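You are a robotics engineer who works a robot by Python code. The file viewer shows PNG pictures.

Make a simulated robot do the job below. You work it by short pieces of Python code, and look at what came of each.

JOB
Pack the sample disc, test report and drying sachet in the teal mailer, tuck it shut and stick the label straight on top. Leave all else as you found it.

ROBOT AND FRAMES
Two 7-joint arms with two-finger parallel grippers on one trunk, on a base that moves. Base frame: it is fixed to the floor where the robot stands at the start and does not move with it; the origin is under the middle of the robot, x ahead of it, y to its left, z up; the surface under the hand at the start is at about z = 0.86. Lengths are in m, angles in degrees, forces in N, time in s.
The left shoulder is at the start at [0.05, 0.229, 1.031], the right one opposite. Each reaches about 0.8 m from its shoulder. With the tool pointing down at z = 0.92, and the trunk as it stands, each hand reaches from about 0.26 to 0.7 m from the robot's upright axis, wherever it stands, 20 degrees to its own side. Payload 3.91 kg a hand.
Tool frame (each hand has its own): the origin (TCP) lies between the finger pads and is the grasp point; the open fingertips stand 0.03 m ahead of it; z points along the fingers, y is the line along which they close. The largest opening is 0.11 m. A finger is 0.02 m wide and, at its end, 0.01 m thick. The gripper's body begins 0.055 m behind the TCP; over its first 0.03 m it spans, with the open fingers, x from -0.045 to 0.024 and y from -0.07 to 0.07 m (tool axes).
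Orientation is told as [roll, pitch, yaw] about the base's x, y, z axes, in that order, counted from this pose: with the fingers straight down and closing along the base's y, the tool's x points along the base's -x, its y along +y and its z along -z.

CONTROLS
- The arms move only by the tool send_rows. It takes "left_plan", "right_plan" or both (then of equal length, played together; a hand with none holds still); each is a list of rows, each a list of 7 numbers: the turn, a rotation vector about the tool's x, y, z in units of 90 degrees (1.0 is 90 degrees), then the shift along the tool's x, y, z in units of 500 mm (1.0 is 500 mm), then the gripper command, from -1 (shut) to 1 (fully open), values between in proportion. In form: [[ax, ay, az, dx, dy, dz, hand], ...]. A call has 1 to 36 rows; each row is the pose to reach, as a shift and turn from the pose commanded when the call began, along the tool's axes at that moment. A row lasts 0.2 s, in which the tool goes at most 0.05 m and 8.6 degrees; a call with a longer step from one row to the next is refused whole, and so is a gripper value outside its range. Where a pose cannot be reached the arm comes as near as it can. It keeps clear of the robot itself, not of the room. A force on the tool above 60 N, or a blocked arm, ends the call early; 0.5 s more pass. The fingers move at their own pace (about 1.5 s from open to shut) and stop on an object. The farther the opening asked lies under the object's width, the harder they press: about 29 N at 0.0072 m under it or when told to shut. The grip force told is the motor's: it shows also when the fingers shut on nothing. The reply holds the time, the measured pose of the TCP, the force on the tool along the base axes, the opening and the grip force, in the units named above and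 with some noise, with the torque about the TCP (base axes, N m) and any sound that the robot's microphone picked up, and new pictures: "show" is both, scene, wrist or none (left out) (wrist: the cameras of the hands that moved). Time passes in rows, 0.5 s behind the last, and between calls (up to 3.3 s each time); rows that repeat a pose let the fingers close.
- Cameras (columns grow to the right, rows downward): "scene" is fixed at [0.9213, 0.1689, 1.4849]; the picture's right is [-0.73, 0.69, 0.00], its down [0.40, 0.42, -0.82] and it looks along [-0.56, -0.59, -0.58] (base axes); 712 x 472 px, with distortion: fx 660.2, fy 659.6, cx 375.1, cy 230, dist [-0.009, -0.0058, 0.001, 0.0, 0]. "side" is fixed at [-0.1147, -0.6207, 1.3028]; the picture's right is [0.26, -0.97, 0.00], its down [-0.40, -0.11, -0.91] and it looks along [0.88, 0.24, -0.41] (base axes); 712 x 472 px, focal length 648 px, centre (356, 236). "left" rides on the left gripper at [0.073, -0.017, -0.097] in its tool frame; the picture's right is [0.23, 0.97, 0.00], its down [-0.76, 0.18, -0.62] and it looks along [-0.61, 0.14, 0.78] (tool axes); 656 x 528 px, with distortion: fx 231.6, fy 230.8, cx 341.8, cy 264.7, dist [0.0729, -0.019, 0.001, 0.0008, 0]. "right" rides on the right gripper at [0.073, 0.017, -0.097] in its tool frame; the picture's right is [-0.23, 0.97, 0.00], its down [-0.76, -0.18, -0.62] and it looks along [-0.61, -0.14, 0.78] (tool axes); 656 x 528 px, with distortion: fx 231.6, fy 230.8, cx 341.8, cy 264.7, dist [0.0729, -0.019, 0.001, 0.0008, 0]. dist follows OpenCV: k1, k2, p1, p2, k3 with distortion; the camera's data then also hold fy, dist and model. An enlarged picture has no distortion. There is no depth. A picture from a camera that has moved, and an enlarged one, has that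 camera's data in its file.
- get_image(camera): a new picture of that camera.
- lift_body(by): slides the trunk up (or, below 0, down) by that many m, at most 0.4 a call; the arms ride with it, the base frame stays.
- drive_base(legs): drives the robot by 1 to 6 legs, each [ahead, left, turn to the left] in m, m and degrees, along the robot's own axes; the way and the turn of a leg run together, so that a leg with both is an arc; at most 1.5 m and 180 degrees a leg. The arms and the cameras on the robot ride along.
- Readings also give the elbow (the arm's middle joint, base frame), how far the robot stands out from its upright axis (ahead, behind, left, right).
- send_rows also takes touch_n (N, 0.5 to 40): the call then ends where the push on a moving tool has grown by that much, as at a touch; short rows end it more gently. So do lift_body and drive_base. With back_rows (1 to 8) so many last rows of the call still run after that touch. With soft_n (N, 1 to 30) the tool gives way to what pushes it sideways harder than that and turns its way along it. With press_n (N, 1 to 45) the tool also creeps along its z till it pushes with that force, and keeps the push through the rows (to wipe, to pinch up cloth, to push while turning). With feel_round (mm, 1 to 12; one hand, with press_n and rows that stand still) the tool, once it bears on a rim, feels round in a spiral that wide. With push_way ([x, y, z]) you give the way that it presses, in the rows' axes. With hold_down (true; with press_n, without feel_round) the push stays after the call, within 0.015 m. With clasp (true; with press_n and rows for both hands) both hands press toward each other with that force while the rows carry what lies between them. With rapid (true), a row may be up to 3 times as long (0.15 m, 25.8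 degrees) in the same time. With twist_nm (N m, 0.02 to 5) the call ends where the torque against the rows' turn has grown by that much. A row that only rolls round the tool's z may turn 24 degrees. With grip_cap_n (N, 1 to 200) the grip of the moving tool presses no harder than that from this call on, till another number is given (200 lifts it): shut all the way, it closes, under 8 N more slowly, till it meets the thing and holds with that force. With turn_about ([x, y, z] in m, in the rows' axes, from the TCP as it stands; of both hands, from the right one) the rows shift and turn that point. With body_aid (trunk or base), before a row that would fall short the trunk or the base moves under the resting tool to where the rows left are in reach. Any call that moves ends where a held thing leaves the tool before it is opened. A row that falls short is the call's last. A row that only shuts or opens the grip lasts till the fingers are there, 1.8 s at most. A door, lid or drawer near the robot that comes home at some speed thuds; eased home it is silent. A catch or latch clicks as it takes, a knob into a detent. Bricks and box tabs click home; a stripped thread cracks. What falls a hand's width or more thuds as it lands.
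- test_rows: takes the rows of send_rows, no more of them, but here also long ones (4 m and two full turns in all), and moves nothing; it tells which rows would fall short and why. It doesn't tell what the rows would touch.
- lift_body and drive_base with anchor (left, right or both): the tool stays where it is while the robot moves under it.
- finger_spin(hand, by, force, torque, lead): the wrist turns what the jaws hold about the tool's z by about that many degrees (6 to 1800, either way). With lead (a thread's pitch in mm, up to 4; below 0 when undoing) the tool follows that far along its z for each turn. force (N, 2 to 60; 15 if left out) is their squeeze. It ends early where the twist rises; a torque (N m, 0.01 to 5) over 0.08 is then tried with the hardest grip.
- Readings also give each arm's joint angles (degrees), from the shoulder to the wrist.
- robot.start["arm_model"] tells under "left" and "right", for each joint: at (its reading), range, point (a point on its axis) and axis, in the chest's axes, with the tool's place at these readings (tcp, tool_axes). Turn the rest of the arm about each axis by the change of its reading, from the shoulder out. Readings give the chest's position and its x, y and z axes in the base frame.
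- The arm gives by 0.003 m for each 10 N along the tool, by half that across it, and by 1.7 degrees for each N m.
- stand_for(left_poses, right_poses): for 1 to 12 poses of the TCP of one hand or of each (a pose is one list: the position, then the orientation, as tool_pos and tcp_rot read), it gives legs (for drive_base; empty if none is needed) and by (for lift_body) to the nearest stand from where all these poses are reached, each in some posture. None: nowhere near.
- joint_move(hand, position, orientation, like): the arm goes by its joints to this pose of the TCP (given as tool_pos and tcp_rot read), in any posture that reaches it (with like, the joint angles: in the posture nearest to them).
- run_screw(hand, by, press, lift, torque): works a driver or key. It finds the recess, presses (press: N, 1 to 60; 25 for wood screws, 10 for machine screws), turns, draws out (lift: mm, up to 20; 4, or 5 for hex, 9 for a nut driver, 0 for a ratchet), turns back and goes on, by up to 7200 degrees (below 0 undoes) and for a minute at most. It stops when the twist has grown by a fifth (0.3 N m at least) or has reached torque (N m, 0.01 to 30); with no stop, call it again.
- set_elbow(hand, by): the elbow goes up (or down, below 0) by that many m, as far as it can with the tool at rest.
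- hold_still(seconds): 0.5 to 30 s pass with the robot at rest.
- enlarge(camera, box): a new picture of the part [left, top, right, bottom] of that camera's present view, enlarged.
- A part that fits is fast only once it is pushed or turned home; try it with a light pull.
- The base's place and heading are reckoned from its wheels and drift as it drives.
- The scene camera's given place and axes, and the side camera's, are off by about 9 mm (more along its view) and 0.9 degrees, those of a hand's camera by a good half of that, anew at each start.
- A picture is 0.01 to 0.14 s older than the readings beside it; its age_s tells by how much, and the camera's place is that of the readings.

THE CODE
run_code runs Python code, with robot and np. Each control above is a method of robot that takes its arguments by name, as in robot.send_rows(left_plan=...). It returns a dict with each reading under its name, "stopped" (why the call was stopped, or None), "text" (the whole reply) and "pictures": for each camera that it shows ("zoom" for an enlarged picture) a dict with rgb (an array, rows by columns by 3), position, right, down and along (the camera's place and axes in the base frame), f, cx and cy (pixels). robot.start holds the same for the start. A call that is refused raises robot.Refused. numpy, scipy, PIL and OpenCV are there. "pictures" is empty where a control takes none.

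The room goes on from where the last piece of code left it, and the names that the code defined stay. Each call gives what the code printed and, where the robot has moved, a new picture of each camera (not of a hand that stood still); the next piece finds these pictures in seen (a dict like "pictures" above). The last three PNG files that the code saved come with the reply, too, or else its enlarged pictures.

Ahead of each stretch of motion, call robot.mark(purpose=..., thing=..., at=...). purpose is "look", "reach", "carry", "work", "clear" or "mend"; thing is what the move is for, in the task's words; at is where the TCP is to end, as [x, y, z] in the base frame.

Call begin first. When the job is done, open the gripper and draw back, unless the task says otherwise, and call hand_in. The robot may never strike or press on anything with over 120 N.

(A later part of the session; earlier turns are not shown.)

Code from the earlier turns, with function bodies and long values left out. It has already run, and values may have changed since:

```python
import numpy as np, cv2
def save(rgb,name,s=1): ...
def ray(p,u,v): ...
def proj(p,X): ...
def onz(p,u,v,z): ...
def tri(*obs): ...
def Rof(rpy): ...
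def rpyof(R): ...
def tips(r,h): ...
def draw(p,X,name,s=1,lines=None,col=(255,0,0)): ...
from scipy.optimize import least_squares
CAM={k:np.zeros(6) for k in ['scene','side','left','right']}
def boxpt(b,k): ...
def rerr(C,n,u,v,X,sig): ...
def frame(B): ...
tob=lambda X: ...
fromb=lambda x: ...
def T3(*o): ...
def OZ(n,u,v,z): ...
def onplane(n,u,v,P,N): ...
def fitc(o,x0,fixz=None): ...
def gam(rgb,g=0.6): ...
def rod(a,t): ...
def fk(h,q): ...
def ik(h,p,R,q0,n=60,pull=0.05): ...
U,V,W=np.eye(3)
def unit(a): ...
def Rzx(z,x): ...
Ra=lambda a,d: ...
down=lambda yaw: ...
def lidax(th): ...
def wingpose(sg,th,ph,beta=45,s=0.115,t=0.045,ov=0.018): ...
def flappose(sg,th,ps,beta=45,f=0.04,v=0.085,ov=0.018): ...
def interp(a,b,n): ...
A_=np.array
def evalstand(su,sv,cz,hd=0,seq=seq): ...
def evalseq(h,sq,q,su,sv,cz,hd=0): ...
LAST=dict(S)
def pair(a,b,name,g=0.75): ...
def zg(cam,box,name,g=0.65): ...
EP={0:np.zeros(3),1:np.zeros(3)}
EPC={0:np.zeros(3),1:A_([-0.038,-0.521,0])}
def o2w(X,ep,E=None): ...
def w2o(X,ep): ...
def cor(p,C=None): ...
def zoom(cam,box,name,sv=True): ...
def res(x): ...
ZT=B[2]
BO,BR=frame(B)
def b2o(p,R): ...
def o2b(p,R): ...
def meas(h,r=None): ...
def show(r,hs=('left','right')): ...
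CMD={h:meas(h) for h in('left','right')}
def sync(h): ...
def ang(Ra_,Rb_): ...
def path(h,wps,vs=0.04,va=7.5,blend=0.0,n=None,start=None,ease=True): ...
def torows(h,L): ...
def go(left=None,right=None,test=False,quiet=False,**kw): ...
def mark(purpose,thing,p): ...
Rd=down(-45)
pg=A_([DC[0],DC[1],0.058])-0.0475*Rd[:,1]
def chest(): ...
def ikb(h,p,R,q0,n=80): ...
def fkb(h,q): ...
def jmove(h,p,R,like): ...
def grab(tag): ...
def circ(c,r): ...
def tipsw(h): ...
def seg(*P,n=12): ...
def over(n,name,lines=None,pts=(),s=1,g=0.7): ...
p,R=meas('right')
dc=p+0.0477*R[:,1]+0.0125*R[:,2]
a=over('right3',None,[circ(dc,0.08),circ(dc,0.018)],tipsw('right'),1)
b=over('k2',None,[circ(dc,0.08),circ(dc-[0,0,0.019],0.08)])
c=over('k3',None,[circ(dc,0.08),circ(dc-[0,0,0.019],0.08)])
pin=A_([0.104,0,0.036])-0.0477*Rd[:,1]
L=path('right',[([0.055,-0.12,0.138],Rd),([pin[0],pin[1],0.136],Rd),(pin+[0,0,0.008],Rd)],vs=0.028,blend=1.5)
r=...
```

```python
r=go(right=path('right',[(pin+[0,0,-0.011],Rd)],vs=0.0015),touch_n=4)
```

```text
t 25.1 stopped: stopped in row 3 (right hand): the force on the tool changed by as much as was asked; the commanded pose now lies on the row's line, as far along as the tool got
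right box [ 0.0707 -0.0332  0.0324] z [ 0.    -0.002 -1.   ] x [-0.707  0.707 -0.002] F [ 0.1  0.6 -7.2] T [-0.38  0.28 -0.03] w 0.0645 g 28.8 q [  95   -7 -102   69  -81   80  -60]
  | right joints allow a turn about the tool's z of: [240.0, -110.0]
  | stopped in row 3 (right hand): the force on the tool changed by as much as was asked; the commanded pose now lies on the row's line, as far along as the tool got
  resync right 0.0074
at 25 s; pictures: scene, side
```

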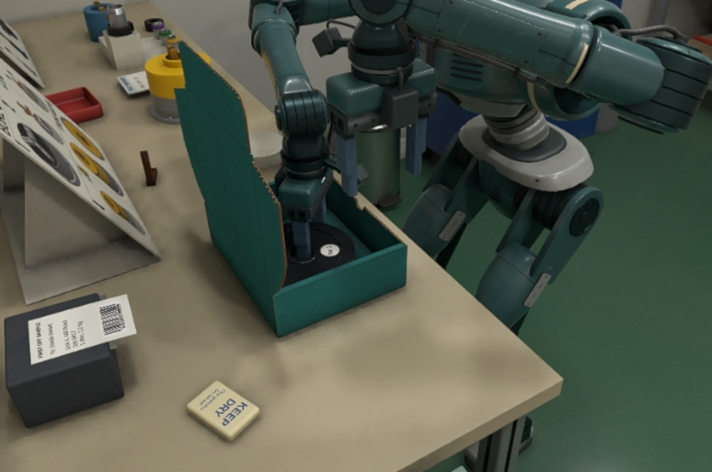

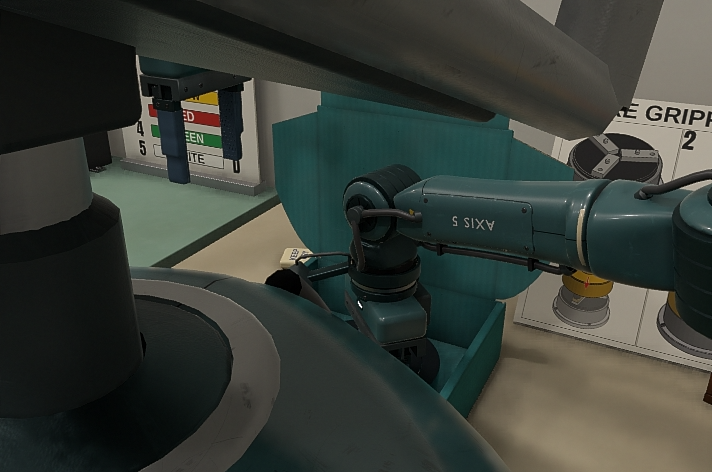

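```python
p0=CMD['right'][0].copy();RC=A_([0.0985,-0.7703,0.0154]);Rr=down(-180)
L0=[(p0,Rd,0.079)]+path('right',[(p0+[0,0,0.07],Rd,0.079)],vs=0.03,start=(p0,Rd,0.079))
L1=path('right',[(p0+[0,0,0.115],Rd),([0.03,-0.3,0.185],down(-100),0.11),([0.01,-0.63,0.19],down(-165)),([0.09,-0.7703,0.16],Rr),([RC[0],RC[1],0.075],Rr)],vs=0.045,va=8,blend=2,start=(p0,Rd,0.079))
L=[(p0,Rd,0.079)]+L1
t=go(right=L,test=True)
if 'every row' in t['text']:
    mark('clear','sample disc',p0+[0,0,0.1]);r=go(right=L[:4])
    if not r['stopped']:
        mark('reach','test report',[RC[0],RC[1],0.04]);r=go(right=L[4:])
```

```text
27 every row is in reach
t 27.0 stopped: None
right box [ 0.0697 -0.0367  0.1161] z [ 0.002 -0.    -1.   ] x [-0.706  0.708 -0.002] F [ 0.7 -0.1 -0.6] T [0.01 0.05 0.02] w 0.0784 g 0.0 q [102  -6 -96  70 -76  87 -60]
  | right joints allow a turn about the tool's z of: [250.0, -110.0]
t 32.4 stopped: None
right box [ 0.0956 -0.7708  0.0697] z [ 0.002  0.003 -1.   ] x [1.    0.    0.002] F [ 0.6 -0.8  0.1] T [-0.02 -0.02 -0.01] w 0.1098 g 0.1 q [ 100   65 -108   44  -80   87  -21]
  | right joints allow a turn about the tool's z of: [190.0, -150.0]
at 32 s; pictures: scene, right, side
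```

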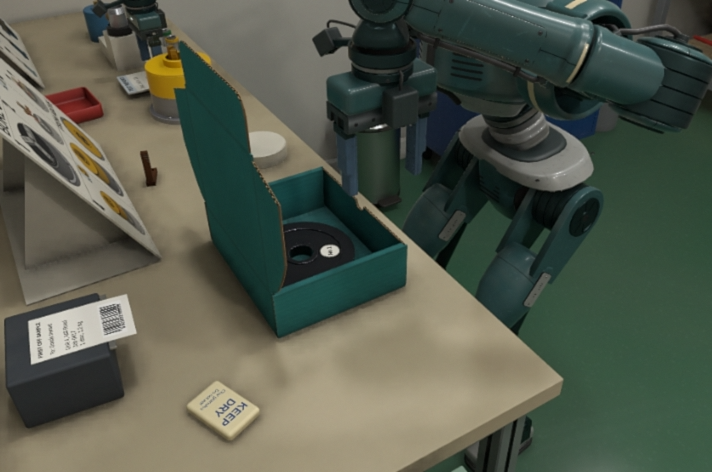

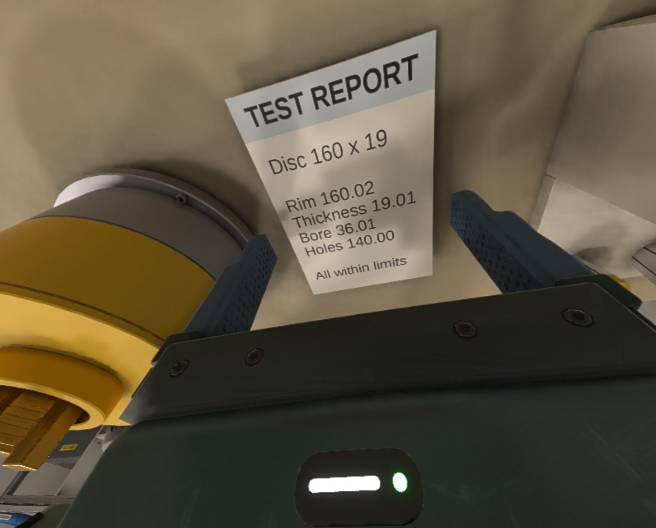

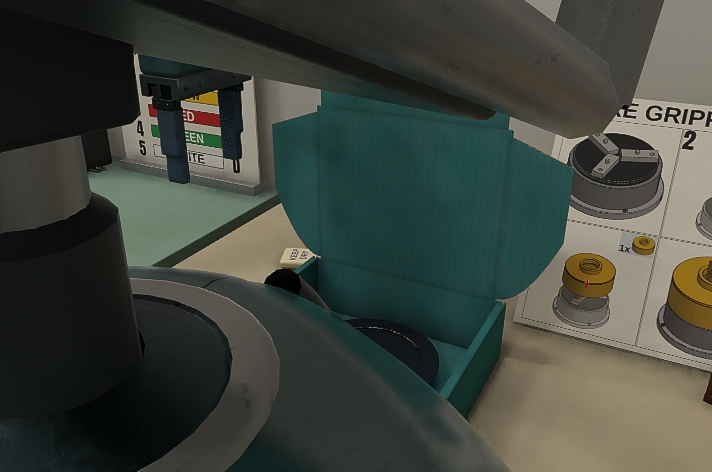

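```python
grab('4');sync('right')
a=zoom('right',[205,15,525,305],'m1',0)
rect=seg(*[RC+[a_*0.0735,b_*0.0525,0] for a_,b_ in[(1,1),(1,-1),(-1,-1),(-1,1),(1,1)]])
over('m1','a.png',None,tipsw('right')+[fromb(RC+[a_*0.0735,b_*0.0525,0]) for a_,b_ in[(1,1),(1,-1),(-1,-1),(-1,1)]],2)
for uv in [(225,99),(437,29),(433,275),(313.5,294)]: print(tob(OZ('right4',*uv,ZT+0.0154)))
```

```text
[ 0.1702 -0.7169  0.0154]
[ 0.1708 -0.8215  0.0154]
[ 0.0236 -0.8221  0.0154]
[ 0.0241 -0.7175  0.0154]
at 32 s; pictures: a.png
```

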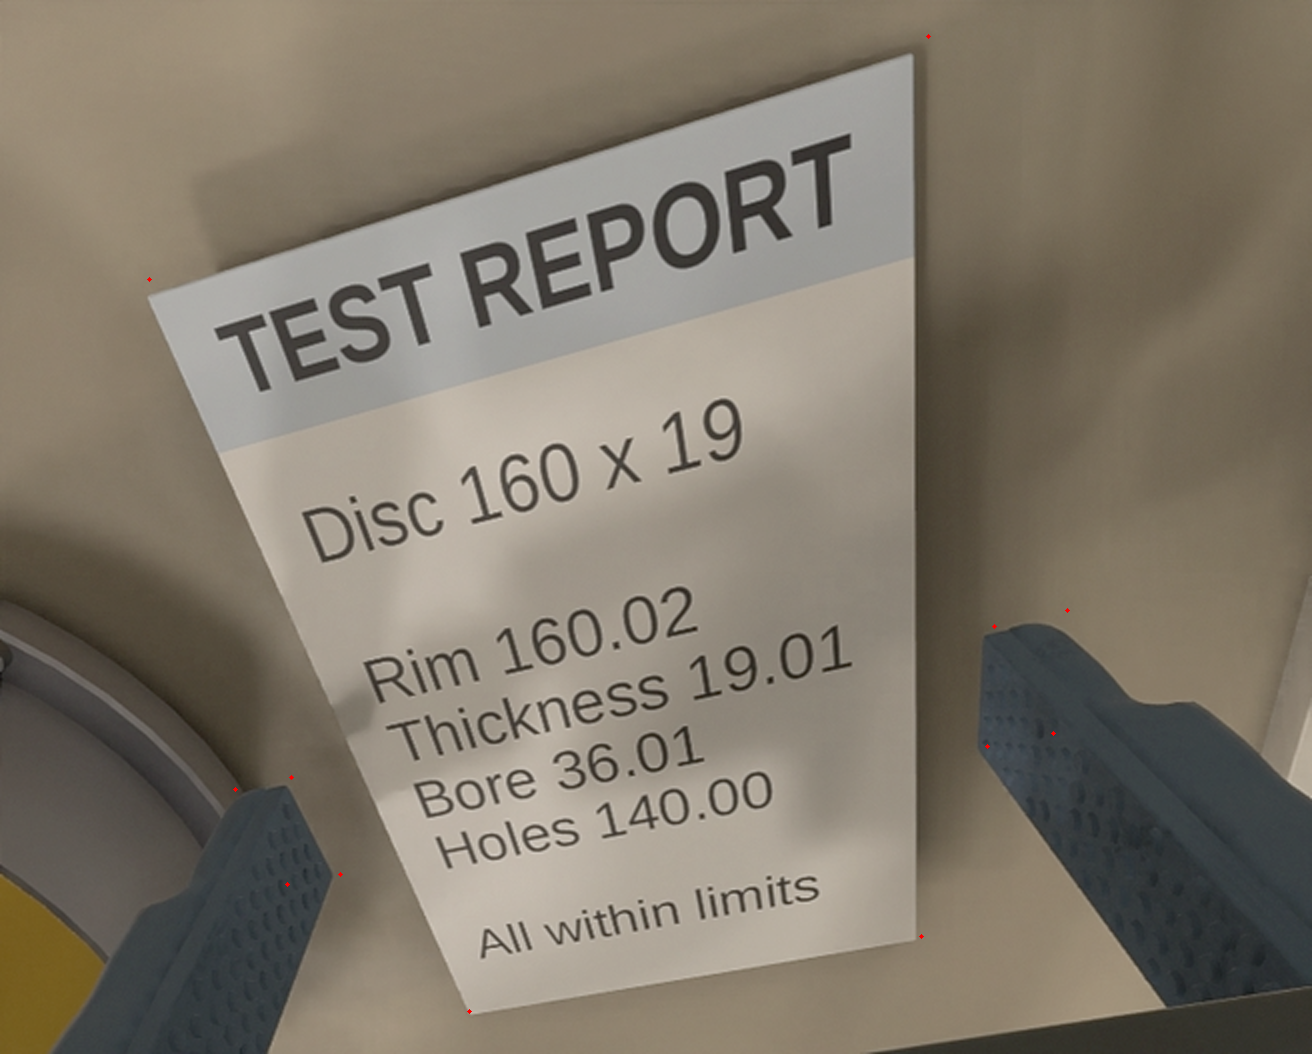

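```python
pr=A_([0.0972,-0.7695,0.037]);Rr=down(-179.8)
mark('reach','test report',pr)
r=go(right=path('right',[(pr+[0,0,0.018],Rr,0.11),(pr,Rr,0.11)],vs=0.005),touch_n=3)
if not r['stopped']:
    r=go(right=[(pr,Rr,0.0)],grip_cap_n=10)
    if 0.099<r['right_width']<0.108:
        mark('carry','test report',[0.1,0,0.052])
        r=go(right=path('right',[(pr+[0,0,0.04],Rr),([0.075,-0.77,0.19],Rr)],vs=0.035,blend=1.5))
```

```text
t 34.2 stopped: None
right box [ 0.0993 -0.7698  0.0409] z [ 0.002  0.003 -1.   ] x [1.    0.    0.002] F [ 0.7 -0.3 -0.5] T [ 0.01 -0.01  0.01] w 0.1098 g 0.0 q [  96   64 -108   42  -79   84  -22]
  | right joints allow a turn about the tool's z of: [190.0, -150.0]
t 35.1 stopped: None
right box [ 0.0995 -0.7696  0.0408] z [-0.005 -0.004 -1.   ] x [ 1.     0.002 -0.005] F [0.2 0.3 0. ] T [0.01 0.01 0.01] w 0.1044 g 9.0 q [  96   64 -108   43  -79   84  -22]
  | left_mean force: [0.07, -0.09, 0.06]
  | right_mean force: [0.0, 0.16, -0.09]
  | right joints allow a turn about the tool's z of: [190.0, -150.0]
t 36.9 stopped: None
right box [ 0.0747 -0.7693  0.1919] z [-0.005 -0.004 -1.   ] x [ 1.     0.002 -0.005] F [ 0.4  1.1 -0.8] T [0.01 0.02 0.01] w 0.1043 g 8.4 q [ 118   65 -110   44  -86  103  -21]
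  | right joints allow a turn about the tool's z of: [190.0, -150.0]
at 37 s; pictures: scene, right, side
```

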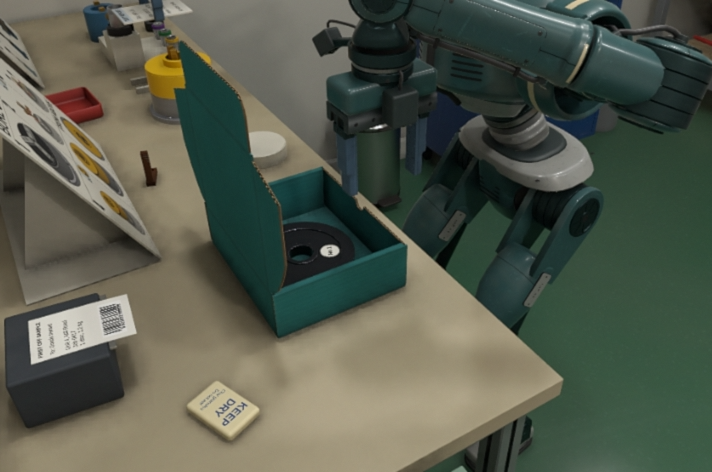

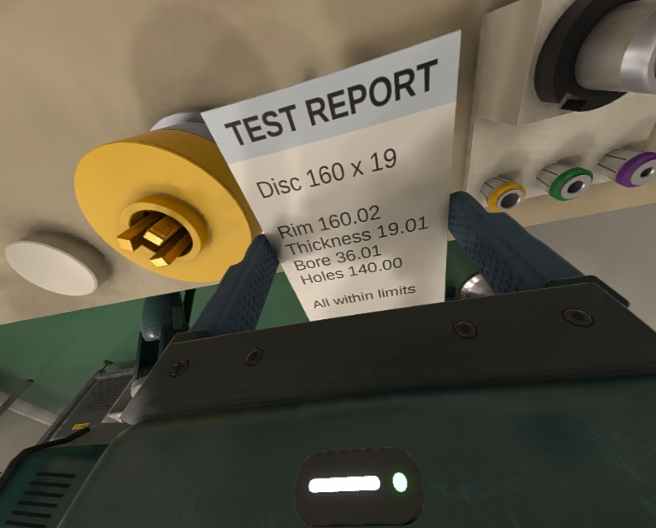

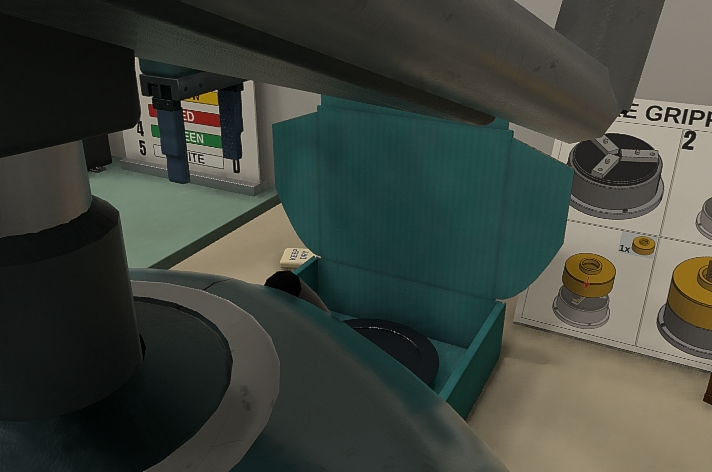

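```python
grab('5');print('jaw top',tob(T3(('z1',442,181),('right5',127,239))[0]),chest()[0])
mark('carry','test report',[0.1,0,0.052])
L=path('right',[([-0.015,-0.66,0.2],down(-167)),([0.02,-0.4,0.19],down(-127)),([0.07,-0.17,0.15],down(-90))],vs=0.042,va=7.5,blend=2)
t=go(right=L,test=True)
if 'every row' in t['text']:
    r=go(right=L)
    if not r['stopped']:
        c,Rc=chest();d=Rc.T@(A_([-0.37,0.015,c[2]])-c);print(c,d)
        r=robot.drive_base(legs=[[float(d[0]),float(d[1]),0.0]]);show(r);print(chest())
```

```text
jaw top [ 0.0869 -0.6     0.1358] [-0.3812 -0.1443  0.2497]
18 every row is in reach
t 41.0 stopped: None
right box [ 0.0709 -0.1686  0.1546] z [-0.003 -0.005 -1.   ] x [-0.002  1.    -0.005] F [ 0.5 -0.3 -0.5] T [ 0.02 -0.03  0.01] w 0.1043 g 8.3 q [110  18 -99  90 -70  88 -19]
  | right joints allow a turn about the tool's z of: [220.0, -150.0]
[-0.3812 -0.1443  0.2496] [0.013  0.1592 0.    ]
t 43.1 stopped: None
left box [0.079  0.3359 0.252 ] z [-0.     0.005 -1.   ] x [ 0.004 -1.    -0.005] F [0.7 0.5 0.1] T [ 0.01  0.   -0.03] w 0.0744 g 0.0 q [120  55 -96  92 -72 108 -52]
right box [ 0.0818 -0.0028  0.1541] z [-0.003 -0.004 -1.   ] x [-0.004  1.    -0.003] F [-0.2 -0.1 -0.3] T [ 0.    0.   -0.01] w 0.1043 g 8.4 q [110  18 -99  90 -70  88 -19]
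(array([-0.3684,  0.0178,  0.2493]), array([[ 0.9999, -0.0159,  0.0002],
       [ 0.0159,  0.9999, -0.0003],
       [-0.0001,  0.0003,  1.    ]]))
at 43 s; pictures: scene, right, left, side
```

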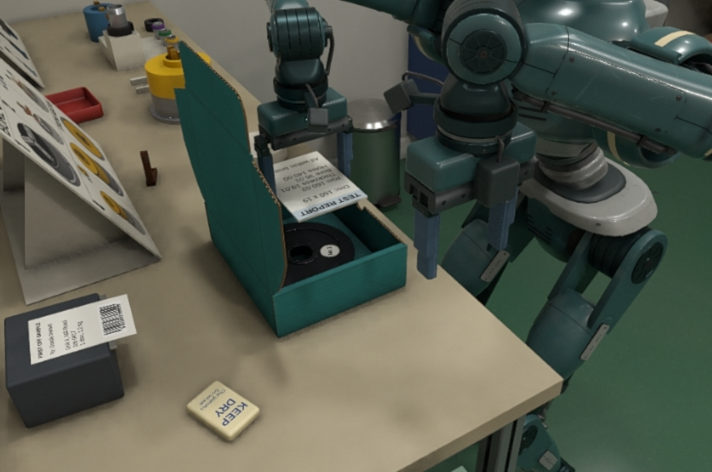

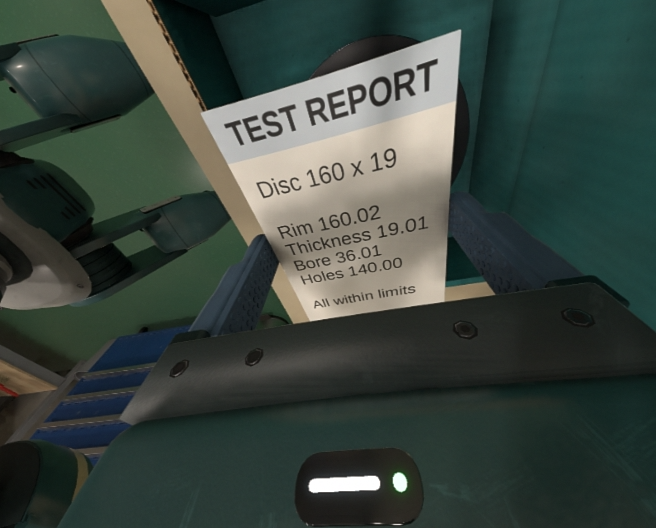

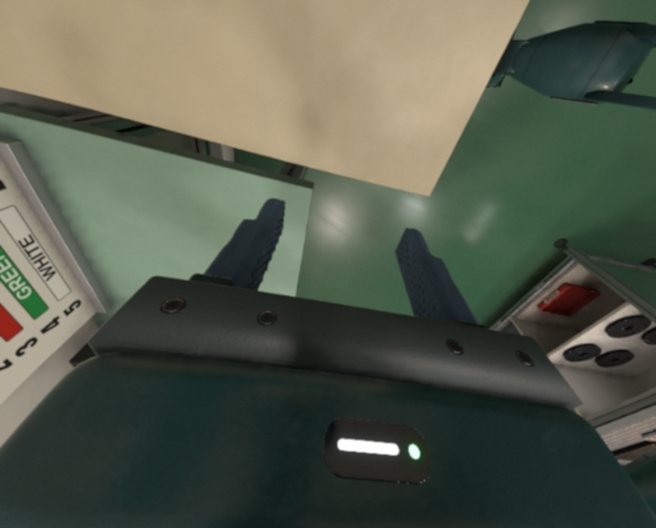

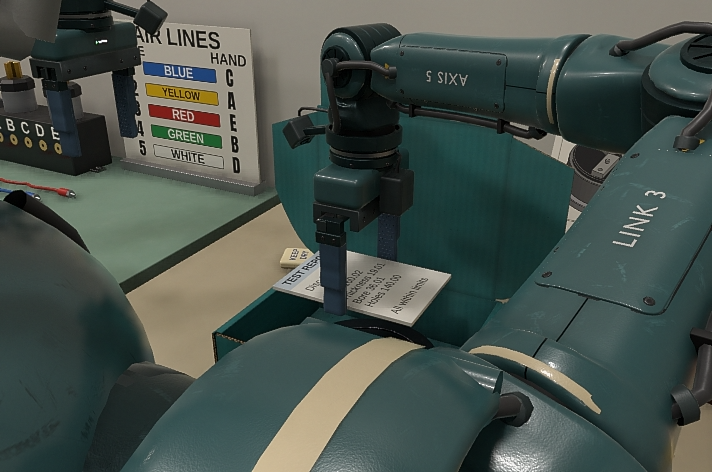

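```python
EP[2]=EP[1].copy();EPC[2]=EPC[1].copy();CUR=2
grab('6');S2=dict(LAST)
TT=tipsw('left')+tipsw('right')
zoom('scene',[390,170,530,290],'n1',0);zoom('side',[30,60,170,170],'n2',0);zoom('side',[265,220,460,340],'n3',0);zoom('scene',[245,125,385,230],'n4',0)
save(np.hstack([over('n1',None,None,TT)[:472],over('n2',None,None,TT)]),'a.png')
save(np.hstack([over('n4',None,None,TT)[:472],over('n3',None,None,TT)]),'b.png')
a=over('right6',None,[seg([0,-.05,.074],[0,.11,.074]),seg([0.003,0.115,.003],[.196,.115,.003],[.196,-.1,.003]),seg([0.1955,-.1,.0765],[.1955,.115,.0765])])
b=over('left6',None,[seg([-0.0687,0.25,0],[-0.0687,0.3683,0],[0.3,0.3683,0])])
save(np.hstack([a,b]),'c.png')
```

```text
at 43 s; pictures: a.png, b.png, c.png
```

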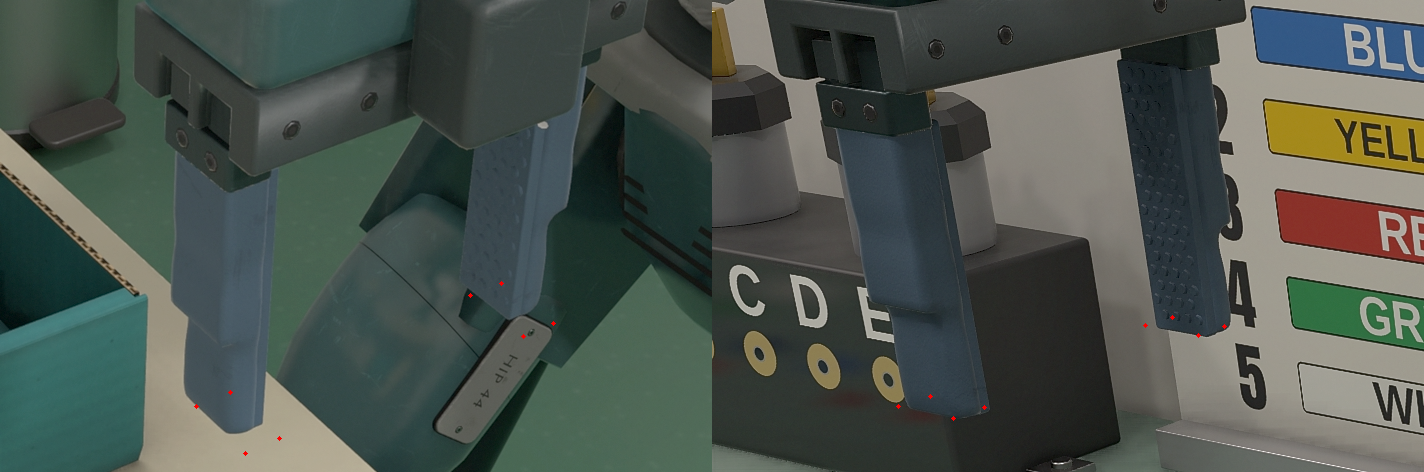

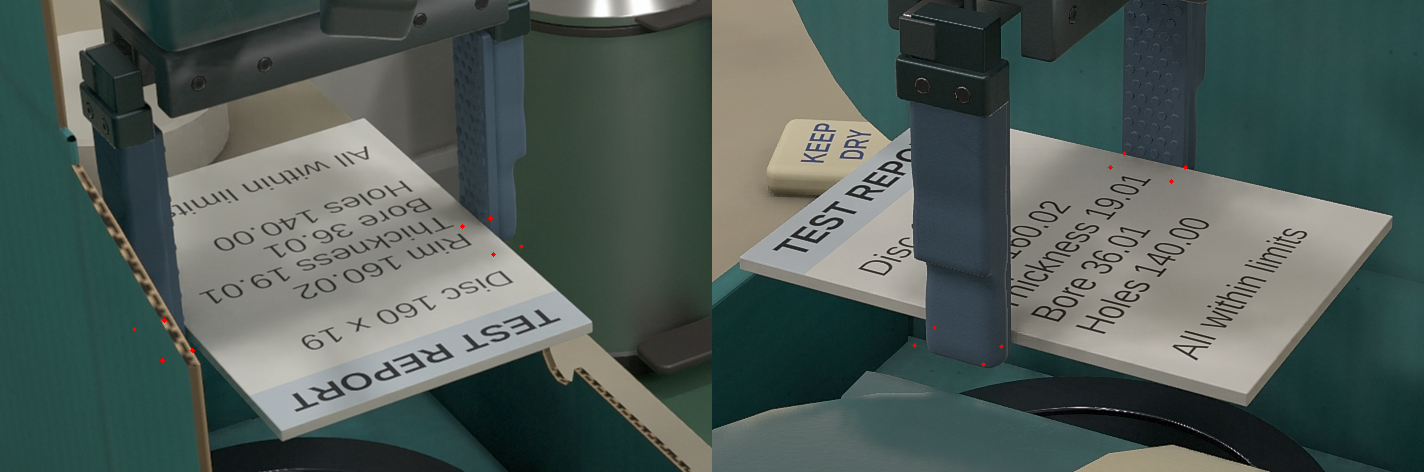

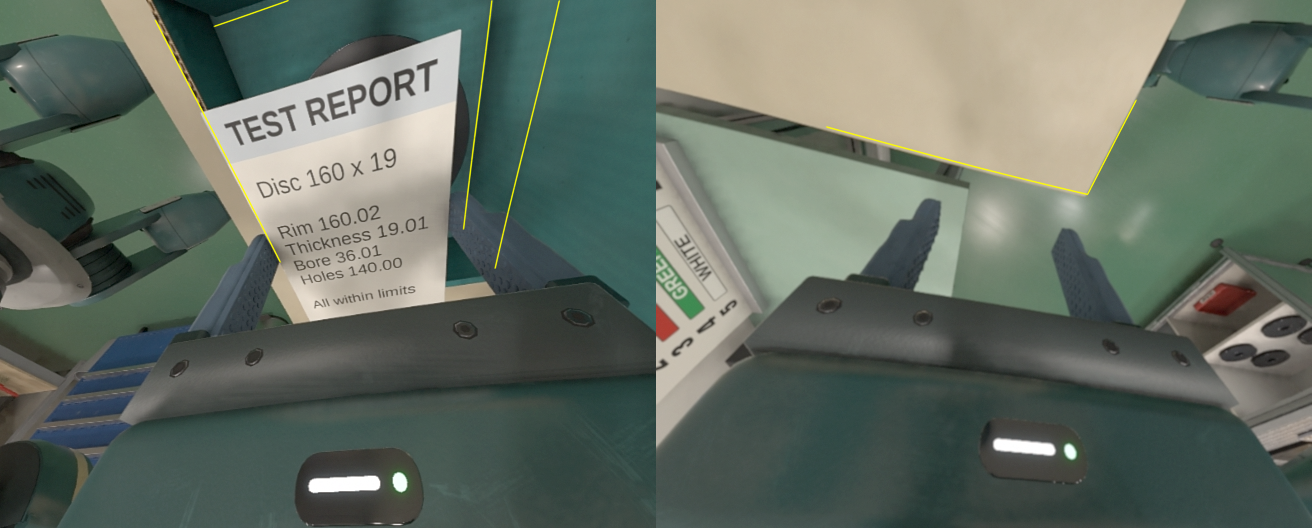

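```python
t2l,t2r=tips(S2,'left'),tips(S2,'right')
# left: tool x=-v, y=-u ; right: x=+v, y=+u
known2=[('n1',263,423,t2l[-1,-1,0]),('n1',509,320,t2l[-1,1,0]),('n1',462,283,t2l[1,1,0]),('n2',276,412,t2l[1,1,0]),('n2',445,326,t2l[-1,-1,0]),('n2',494,336,t2l[1,-1,0]),('n3',296,355,t2r[-1,-1,0])]
def r2(e):
    C=dict(CAM);C['E']={0:EP[0],1:EP[1],2:e};r=[]
    for n,u,v,X in known2: r+=list(rerr(C,n,u,v,o2w(X,2,C['E']),0.001))
    r+=list(rerr(C,'left6',430,196,fromb([-0.0687,0.3683,0]),0.0015))
    r.append((e[2]-EP[1][2])/0.004)
    return r
s_=least_squares(r2,EP[1],x_scale=0.01);print(s_.x,EP[1],np.round(s_.fun,1));EP[2]=s_.x
sync('left');sync('right');print(CMD['left'][0],CMD['right'][0])
sa=A_([tob(OZ('z5',*uv,ZT+0.009)) for uv in [(311,78),(547,228),(385,385),(146,215)]]);print(sa,sa.mean(0))
e=(sa[1]-sa[0]+sa[2]-sa[3])/2;syaw=np.degrees(np.arctan2(e[1],e[0]));print(syaw,np.linalg.norm(e),np.linalg.norm(sa[3]-sa[0]))
SC=sa.mean(0);el_=unit([e[0],e[1],0])
print('sachet edge height',tob(onplane('n3',80,172,fromb(sa[0]),BR@np.cross(el_,W))),tob(onplane('n3',80,195,fromb(sa[0]),BR@np.cross(el_,W))))
lean=28;zs=-np.cos(np.radians(lean))*W-np.sin(np.radians(lean))*el_;Rs=Rzx(zs,-el_)
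tip=A_([SC[0],SC[1],0.0062])-0.005*el_;ps=tip-0.03*zs;print(ps)
q,e_,elb=ikb('left',ps,Rs,LAST['left_joint angles']);print(q,e_,fkb('left',q)[2][[3,5]])
Ll=path('left',[([0.24,0.29,0.14],Rs,0.07),(ps-0.04*zs,Rs),(ps,Rs)],blend=2);go(left=Ll,test=True)
q=A_(LAST['left_joint angles'])
for l in Ll: q,e_,elb=ikb('left',l[0],l[1],q,30);print(l[0],fkb('left',q)[2][5],'cam',l[0]+l[1]@[0.085,-0.018,-0.11])
```

```text
[-0.0032  0.0067 -0.0115] [ 0.0007  0.0083 -0.0062] [ 1.6  0.5  1.   1.3 -0.1  0.4  1.5 -0.4 -0.3  0.7  0.7  0.6  1.   0.  -0.7  0.3 -1.3]
[0.0781 0.3312 0.252 ] [ 0.0791 -0.0076  0.1541]
[[0.2951 0.1576 0.009 ]
 [0.2662 0.225  0.009 ]
 [0.3115 0.2451 0.009 ]
 [0.3398 0.176  0.009 ]] [0.3032 0.2009 0.009 ]
112.7164424721654 0.0740104839830155 0.048369845442857426
sachet edge height [0.2711 0.2149 0.0103] [ 0.2709  0.2153 -0.0001]
[0.2996 0.2093 0.0327]
[ 82.4552  21.4128 -80.7604  36.0239 -75.9078  72.1155 -57.8097] 2.4228591234853637e-16 [[-0.0308  0.3428  0.2137]
 [ 0.2652  0.2915  0.2005]]
11 every row is in reach
[0.086  0.3292 0.2466] [0.085  0.3326 0.4366] cam [0.1049 0.2465 0.3582]
[0.1091 0.3233 0.2305] [0.105  0.3398 0.4198] cam [0.1309 0.2498 0.3479]
[0.1405 0.3153 0.2088] [0.1309 0.3491 0.3956] cam [0.165  0.255  0.3329]
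[0.1719 0.3073 0.1871] [0.1556 0.3576 0.3696] cam [0.1981 0.2609 0.3168]
[0.2034 0.2993 0.1654] [0.1792 0.3651 0.342 ] cam [0.2299 0.2674 0.2992]
[0.2325 0.2887 0.1429] [0.2012 0.3662 0.3136] cam [0.2586 0.2689 0.2792]
[0.2555 0.271  0.1185] [0.2211 0.3531 0.2864] cam [0.2812 0.2562 0.2555]
[0.2744 0.2484 0.0928] [0.2399 0.3307 0.2606] cam [0.3    0.2338 0.2298]
[0.2899 0.2274 0.0646] [0.2554 0.3096 0.2325] cam [0.3155 0.2127 0.2017]
[0.2979 0.2135 0.0413] [0.2634 0.2958 0.2091] cam [0.3235 0.1989 0.1783]
[0.2996 0.2093 0.0327] [0.2652 0.2915 0.2005] cam [0.3253 0.1947 0.1697]
at 43 s; pictures: scene, side
```

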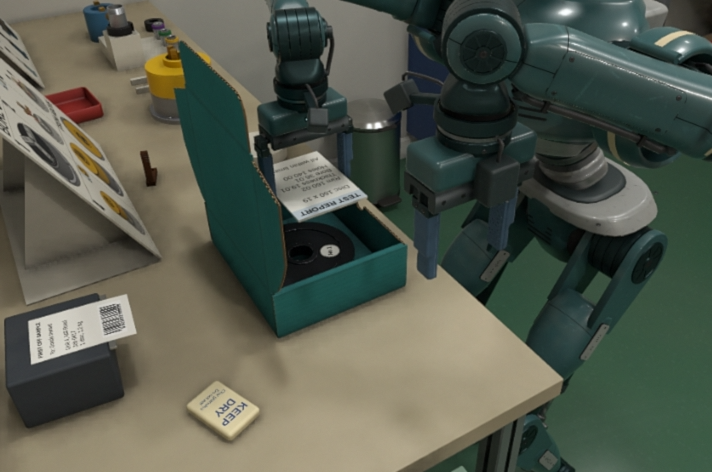

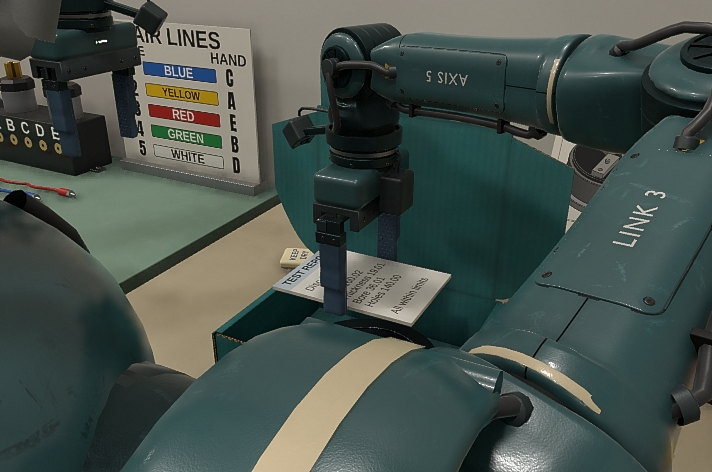

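```python
Rp=down(-90);pp=A_([0.103,0,0.05])
mark('carry','test report',pp)
r=go(right=path('right',[([0.103,0,0.125],Rp),(pp+[0,0,0.009],Rp)],vs=0.025,blend=1.5))
if not r['stopped']:
    r=go(right=path('right',[(pp+[0,0,-0.004],Rp)],vs=0.0025),touch_n=2.5)
```

```text
t 44.7 stopped: None
right box [0.1039 0.0001 0.059 ] z [-0.     0.005 -1.   ] x [-0.     1.     0.005] F [ 0.3 -0.   0.4] T [-0.01 -0.02 -0.05] w 0.1043 g 7.9 q [ 101   15 -105   86  -78   79  -21]
  | right joints allow a turn about the tool's z of: [210.0, -150.0]
t 46.3 stopped: stopped in row 6 (right hand): the force on the tool changed by as much as was asked; the commanded pose now lies on the row's line, as far along as the tool got
right box [ 0.1035 -0.0002  0.0507] z [-0.     0.003 -1.   ] x [-0.     1.     0.003] F [-0.3 -1.1 -0.2] T [-0.04 -0.04  0.  ] w 0.1043 g 8.7 q [ 100   15 -105   86  -79   78  -21]
  | right joints allow a turn about the tool's z of: [210.0, -150.0]
  | stopped in row 6 (right hand): the force on the tool changed by as much as was asked; the commanded pose now lies on the row's line, as far along as the tool got
  resync right 0.0047
at 46 s; pictures: scene, right, side
```

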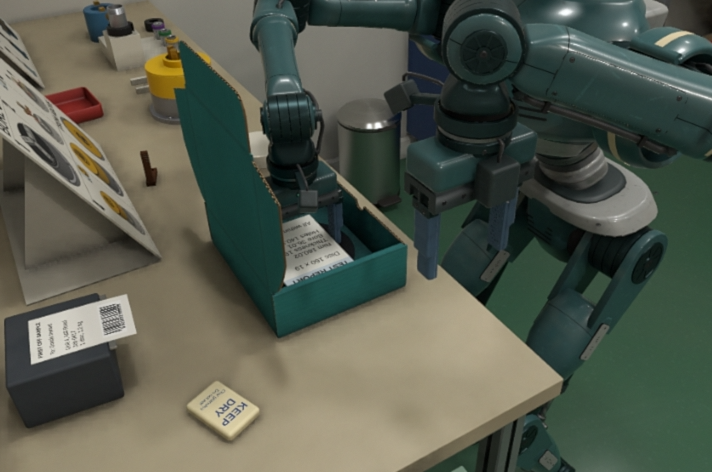

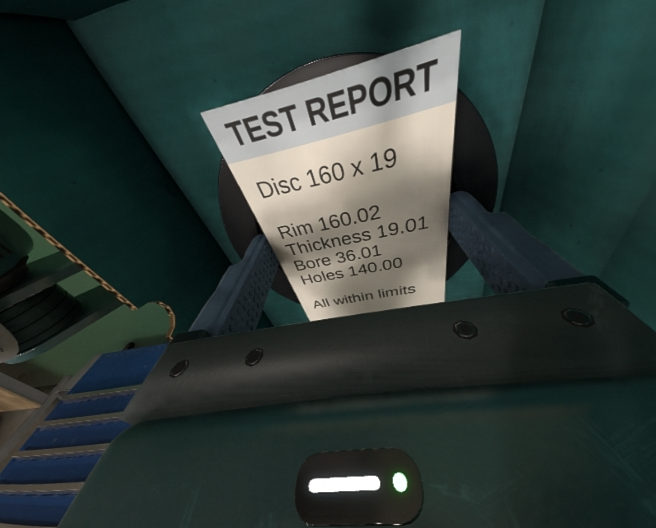

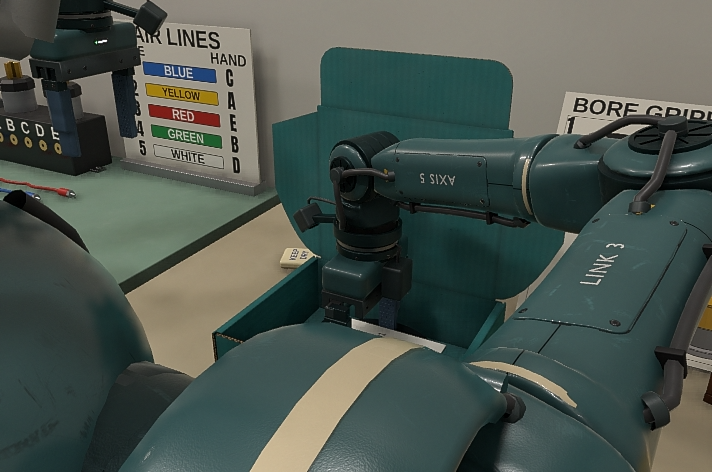

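```python
p0=CMD['right'][0].copy()
FP=lambda th,ps:flappose(-1,th,ps,40,0.042,0.085)
pf,Rf=FP(-1.1,0);pfp=pf-0.07*Rf[:,2];print(pf,pfp)
lean=20;zs=-np.cos(np.radians(lean))*W-np.sin(np.radians(lean))*el_;Rs=Rzx(zs,-el_)
tip=A_([SC[0],SC[1],0.0042])-0.003*el_;ps=tip-0.03*zs
Lr=[(p0,Rp,0.11)]+path('right',[(p0+[0,0,0.09],Rp),([0.105,-0.15,0.31],Ra(U,30)@Rp,0.04),(pfp,Rf,0.024)],vs=0.04,blend=2,start=(p0,Rp,0.11))
Ll=path('left',[([0.25,0.29,0.14],Rs,0.07),(ps-0.035*zs,Rs)],blend=2,n=len(Lr)-3)
t=go(right=Lr+[(pf,Rf,0.01)]+[FP(-1.1,a)+(0.01,) for a in range(10,141,10)],test=True)
t1_=go(right=Lr,test=True);t2_=go(left=Ll+[(ps,Rs,0.07)],test=True)
if 'every row' in t1_['text'] and 'every row' in t2_['text']:
    mark('clear','test report',p0+[0,0,0.06]);r=go(right=Lr[:3])
    if not r['stopped']:
        mark('reach','drying sachet',ps);r=go(right=Lr[3:],left=Ll)
```

```text
[ 0.2017 -0.0988  0.321 ] [ 0.2026 -0.1524  0.366 ]
29 every row is in reach
14 every row is in reach
12 every row is in reach
t 47.5 stopped: None
right box [0.1029 0.0002 0.0916] z [-0.003 -0.003 -1.   ] x [ 0.001  1.    -0.003] F [-0.1  1.3  0. ] T [-0.02 -0.    0.01] w 0.1101 g 0.0 q [ 103   15 -102   85  -76   83  -21]
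  | right joints allow a turn about the tool's z of: [210.0, -150.0]
t 50.3 stopped: None
left box [0.2958 0.2187 0.0664] z [ 0.135 -0.316 -0.939] x [ 0.366 -0.865  0.344] F [ 0.4 -0.4  0.9] T [-0.04 -0.01  0.03] w 0.0714 g 0.0 q [ 90  18 -93  33 -71  77 -56]
right box [ 0.2019 -0.1515  0.3668] z [-0.015  0.763 -0.647] x [0.011 0.647 0.763] F [ 0.3  0.3 -0.1] T [-0.01  0.01 -0.02] w 0.0735 g 0.0 q [110  29 -76  42 -47  99 -59]
  | left joints allow a turn about the tool's z of: [110.0, -230.0]
  | right joints allow a turn about the tool's z of: [240.0, -110.0]
at 50 s; pictures: scene, right, left, side
```

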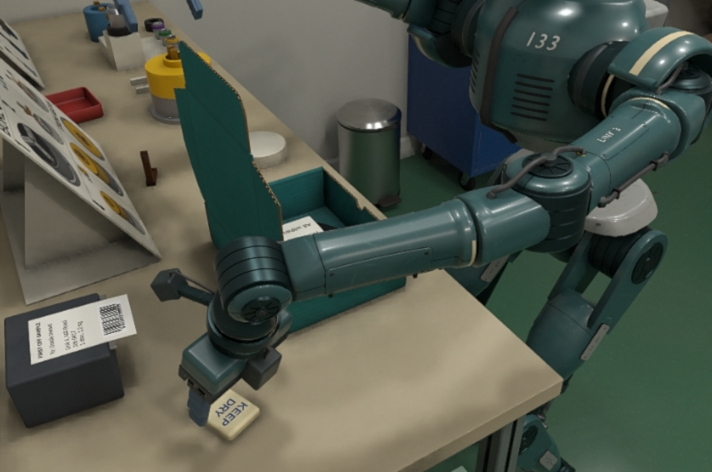

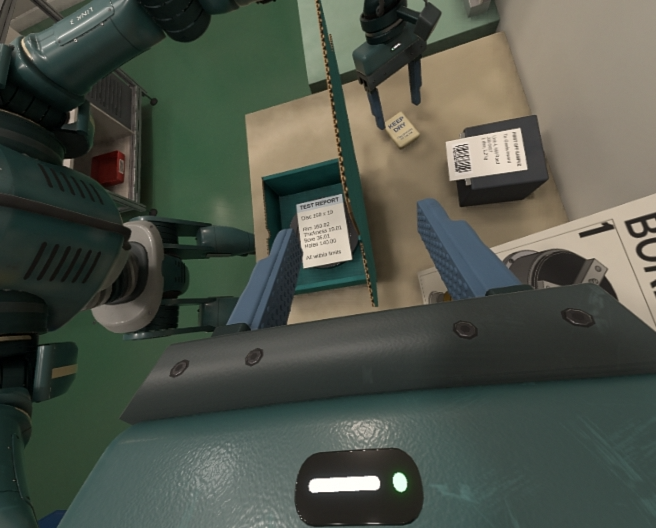

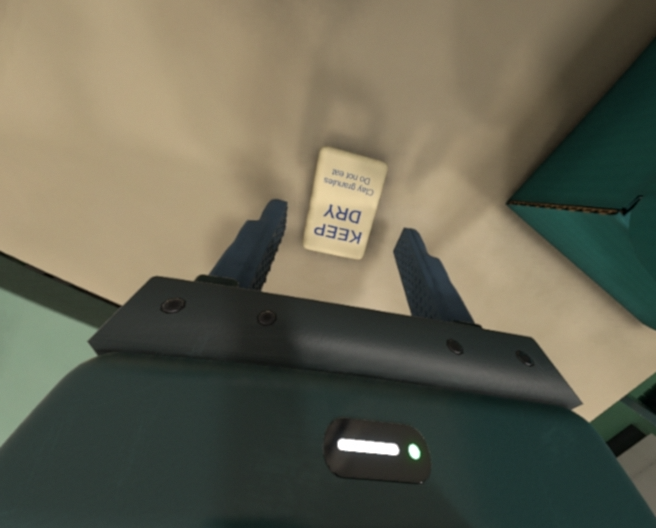

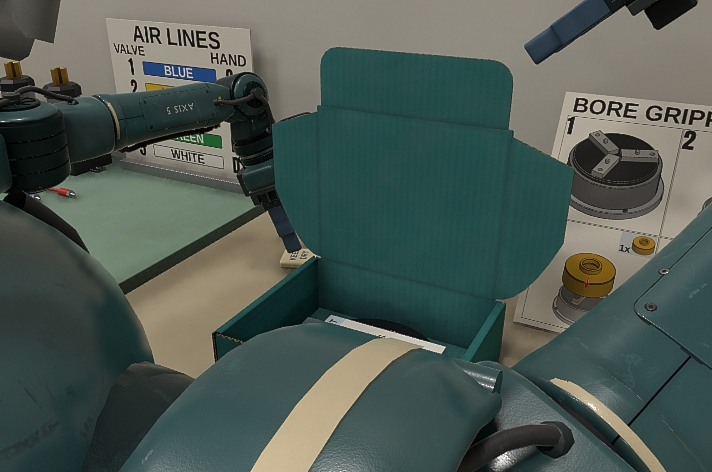

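```python
grab('7')
print([tob(OZ('left7',*uv,ZT+0.008)) for uv in [(320,146),(388,163),(363,261),(302,249)]],tob(OZ('left7',507,204,ZT)))
zg('right',[430,100,570,215],'p1',0.8);zg('right',[240,0,480,320],'p2',0.8);zg('side',[470,0,640,140],'p3',0.7);
```

```text
[array([0.3419, 0.175 , 0.008 ]), array([0.2973, 0.1558, 0.008 ]), array([0.2675, 0.2239, 0.008 ]), array([0.3136, 0.2431, 0.008 ])] [0.1986 0.1227 0.    ]
at 53 s; pictures: p1.png, p2.png, p3.png
```

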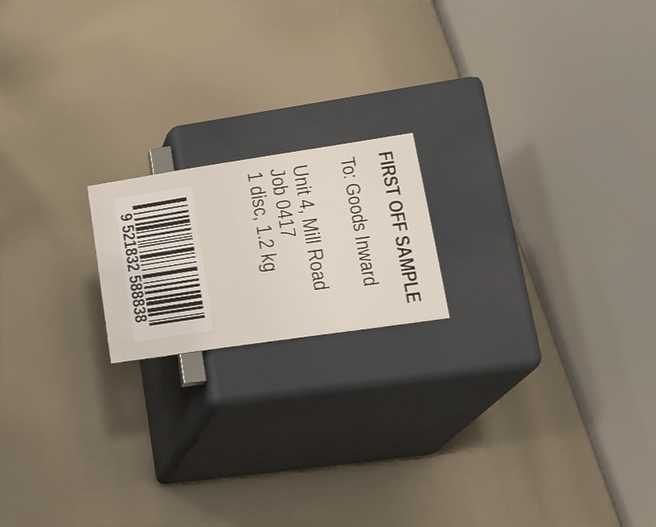

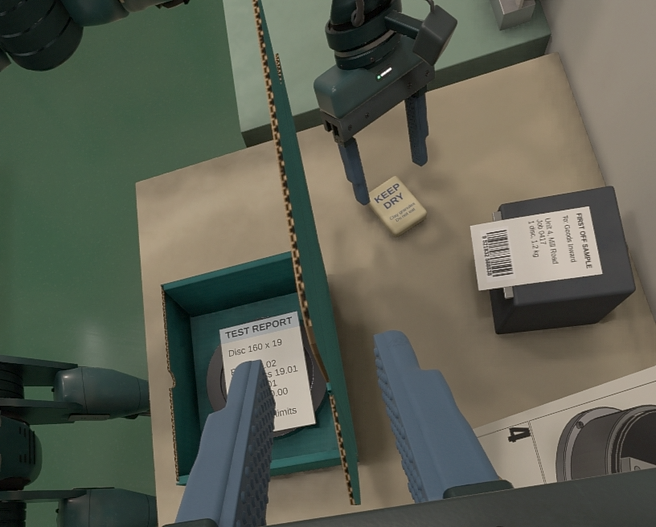

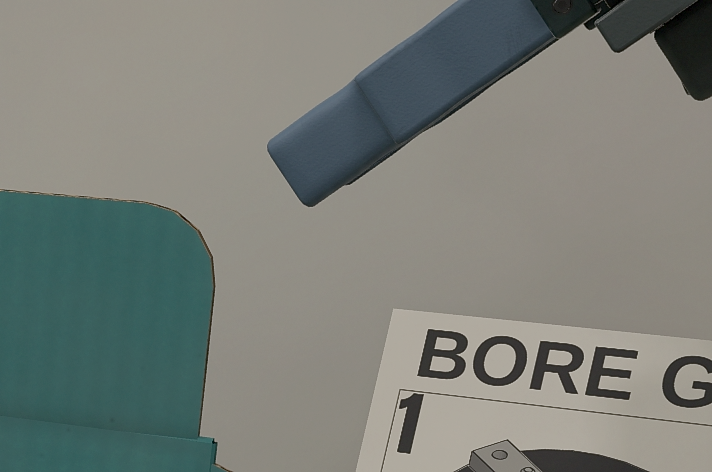

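```python
LAB=A_([tob(T3(('z4',*a),('p1',*b))[0]) for a,b in [((412,172),(88,186)),((383,56),(110,363)),((91,136),(449,318)),((99,265),(413,133))]]);print(LAB)
print('lip',tob(T3(('z4',353,210),('p1',149,150))[0]),tob(T3(('z4',320,57),('p1',183,383))[0]))
tip=A_([0.3045,0.2,0.0035])-0.003*el_;ps=tip-0.03*zs
mark('reach','drying sachet',ps)
r=go(left=path('left',[(ps,Rs,0.062)],vs=0.005),touch_n=3)
pc=CMD['left'][0]+([0,0,0.0007] if r['stopped'] else 0)
r=go(left=[(pc,Rs,0.062)]*bool(r['stopped'])+[(pc,Rs,0.042)])
```

```text
[[0.362  0.0983 0.0711]
 [0.3533 0.0225 0.0708]
 [0.4671 0.0099 0.0708]
 [0.4757 0.0859 0.071 ]]
lip [0.387 0.107 0.071] [0.3763 0.0082 0.07  ]
t 55.1 stopped: None
left box [0.3018 0.2061 0.0342] z [ 0.133 -0.317 -0.939] x [ 0.364 -0.866  0.344] F [-0.3 -0.5  0.4] T [0.01 0.01 0.01] w 0.0623 g 0.1 q [ 87  14 -93  26 -71  75 -59]
  | left joints allow a turn about the tool's z of: [110.0, -230.0]
t 55.7 stopped: None
left box [0.3017 0.2061 0.0342] z [ 0.133 -0.317 -0.939] x [ 0.364 -0.866  0.344] F [ 0.2 -0.6 -0.1] T [0.   0.   0.01] w 0.046 g 10.5 q [ 87  14 -93  26 -71  75 -58]
  | left_mean force: [-0.12, 0.17, 0.12]
  | right_mean force: [-0.16, 0.06, 0.18]
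  | left joints allow a turn about the tool's z of: [110.0, -230.0]
at 56 s; pictures: scene, right, left, side
```

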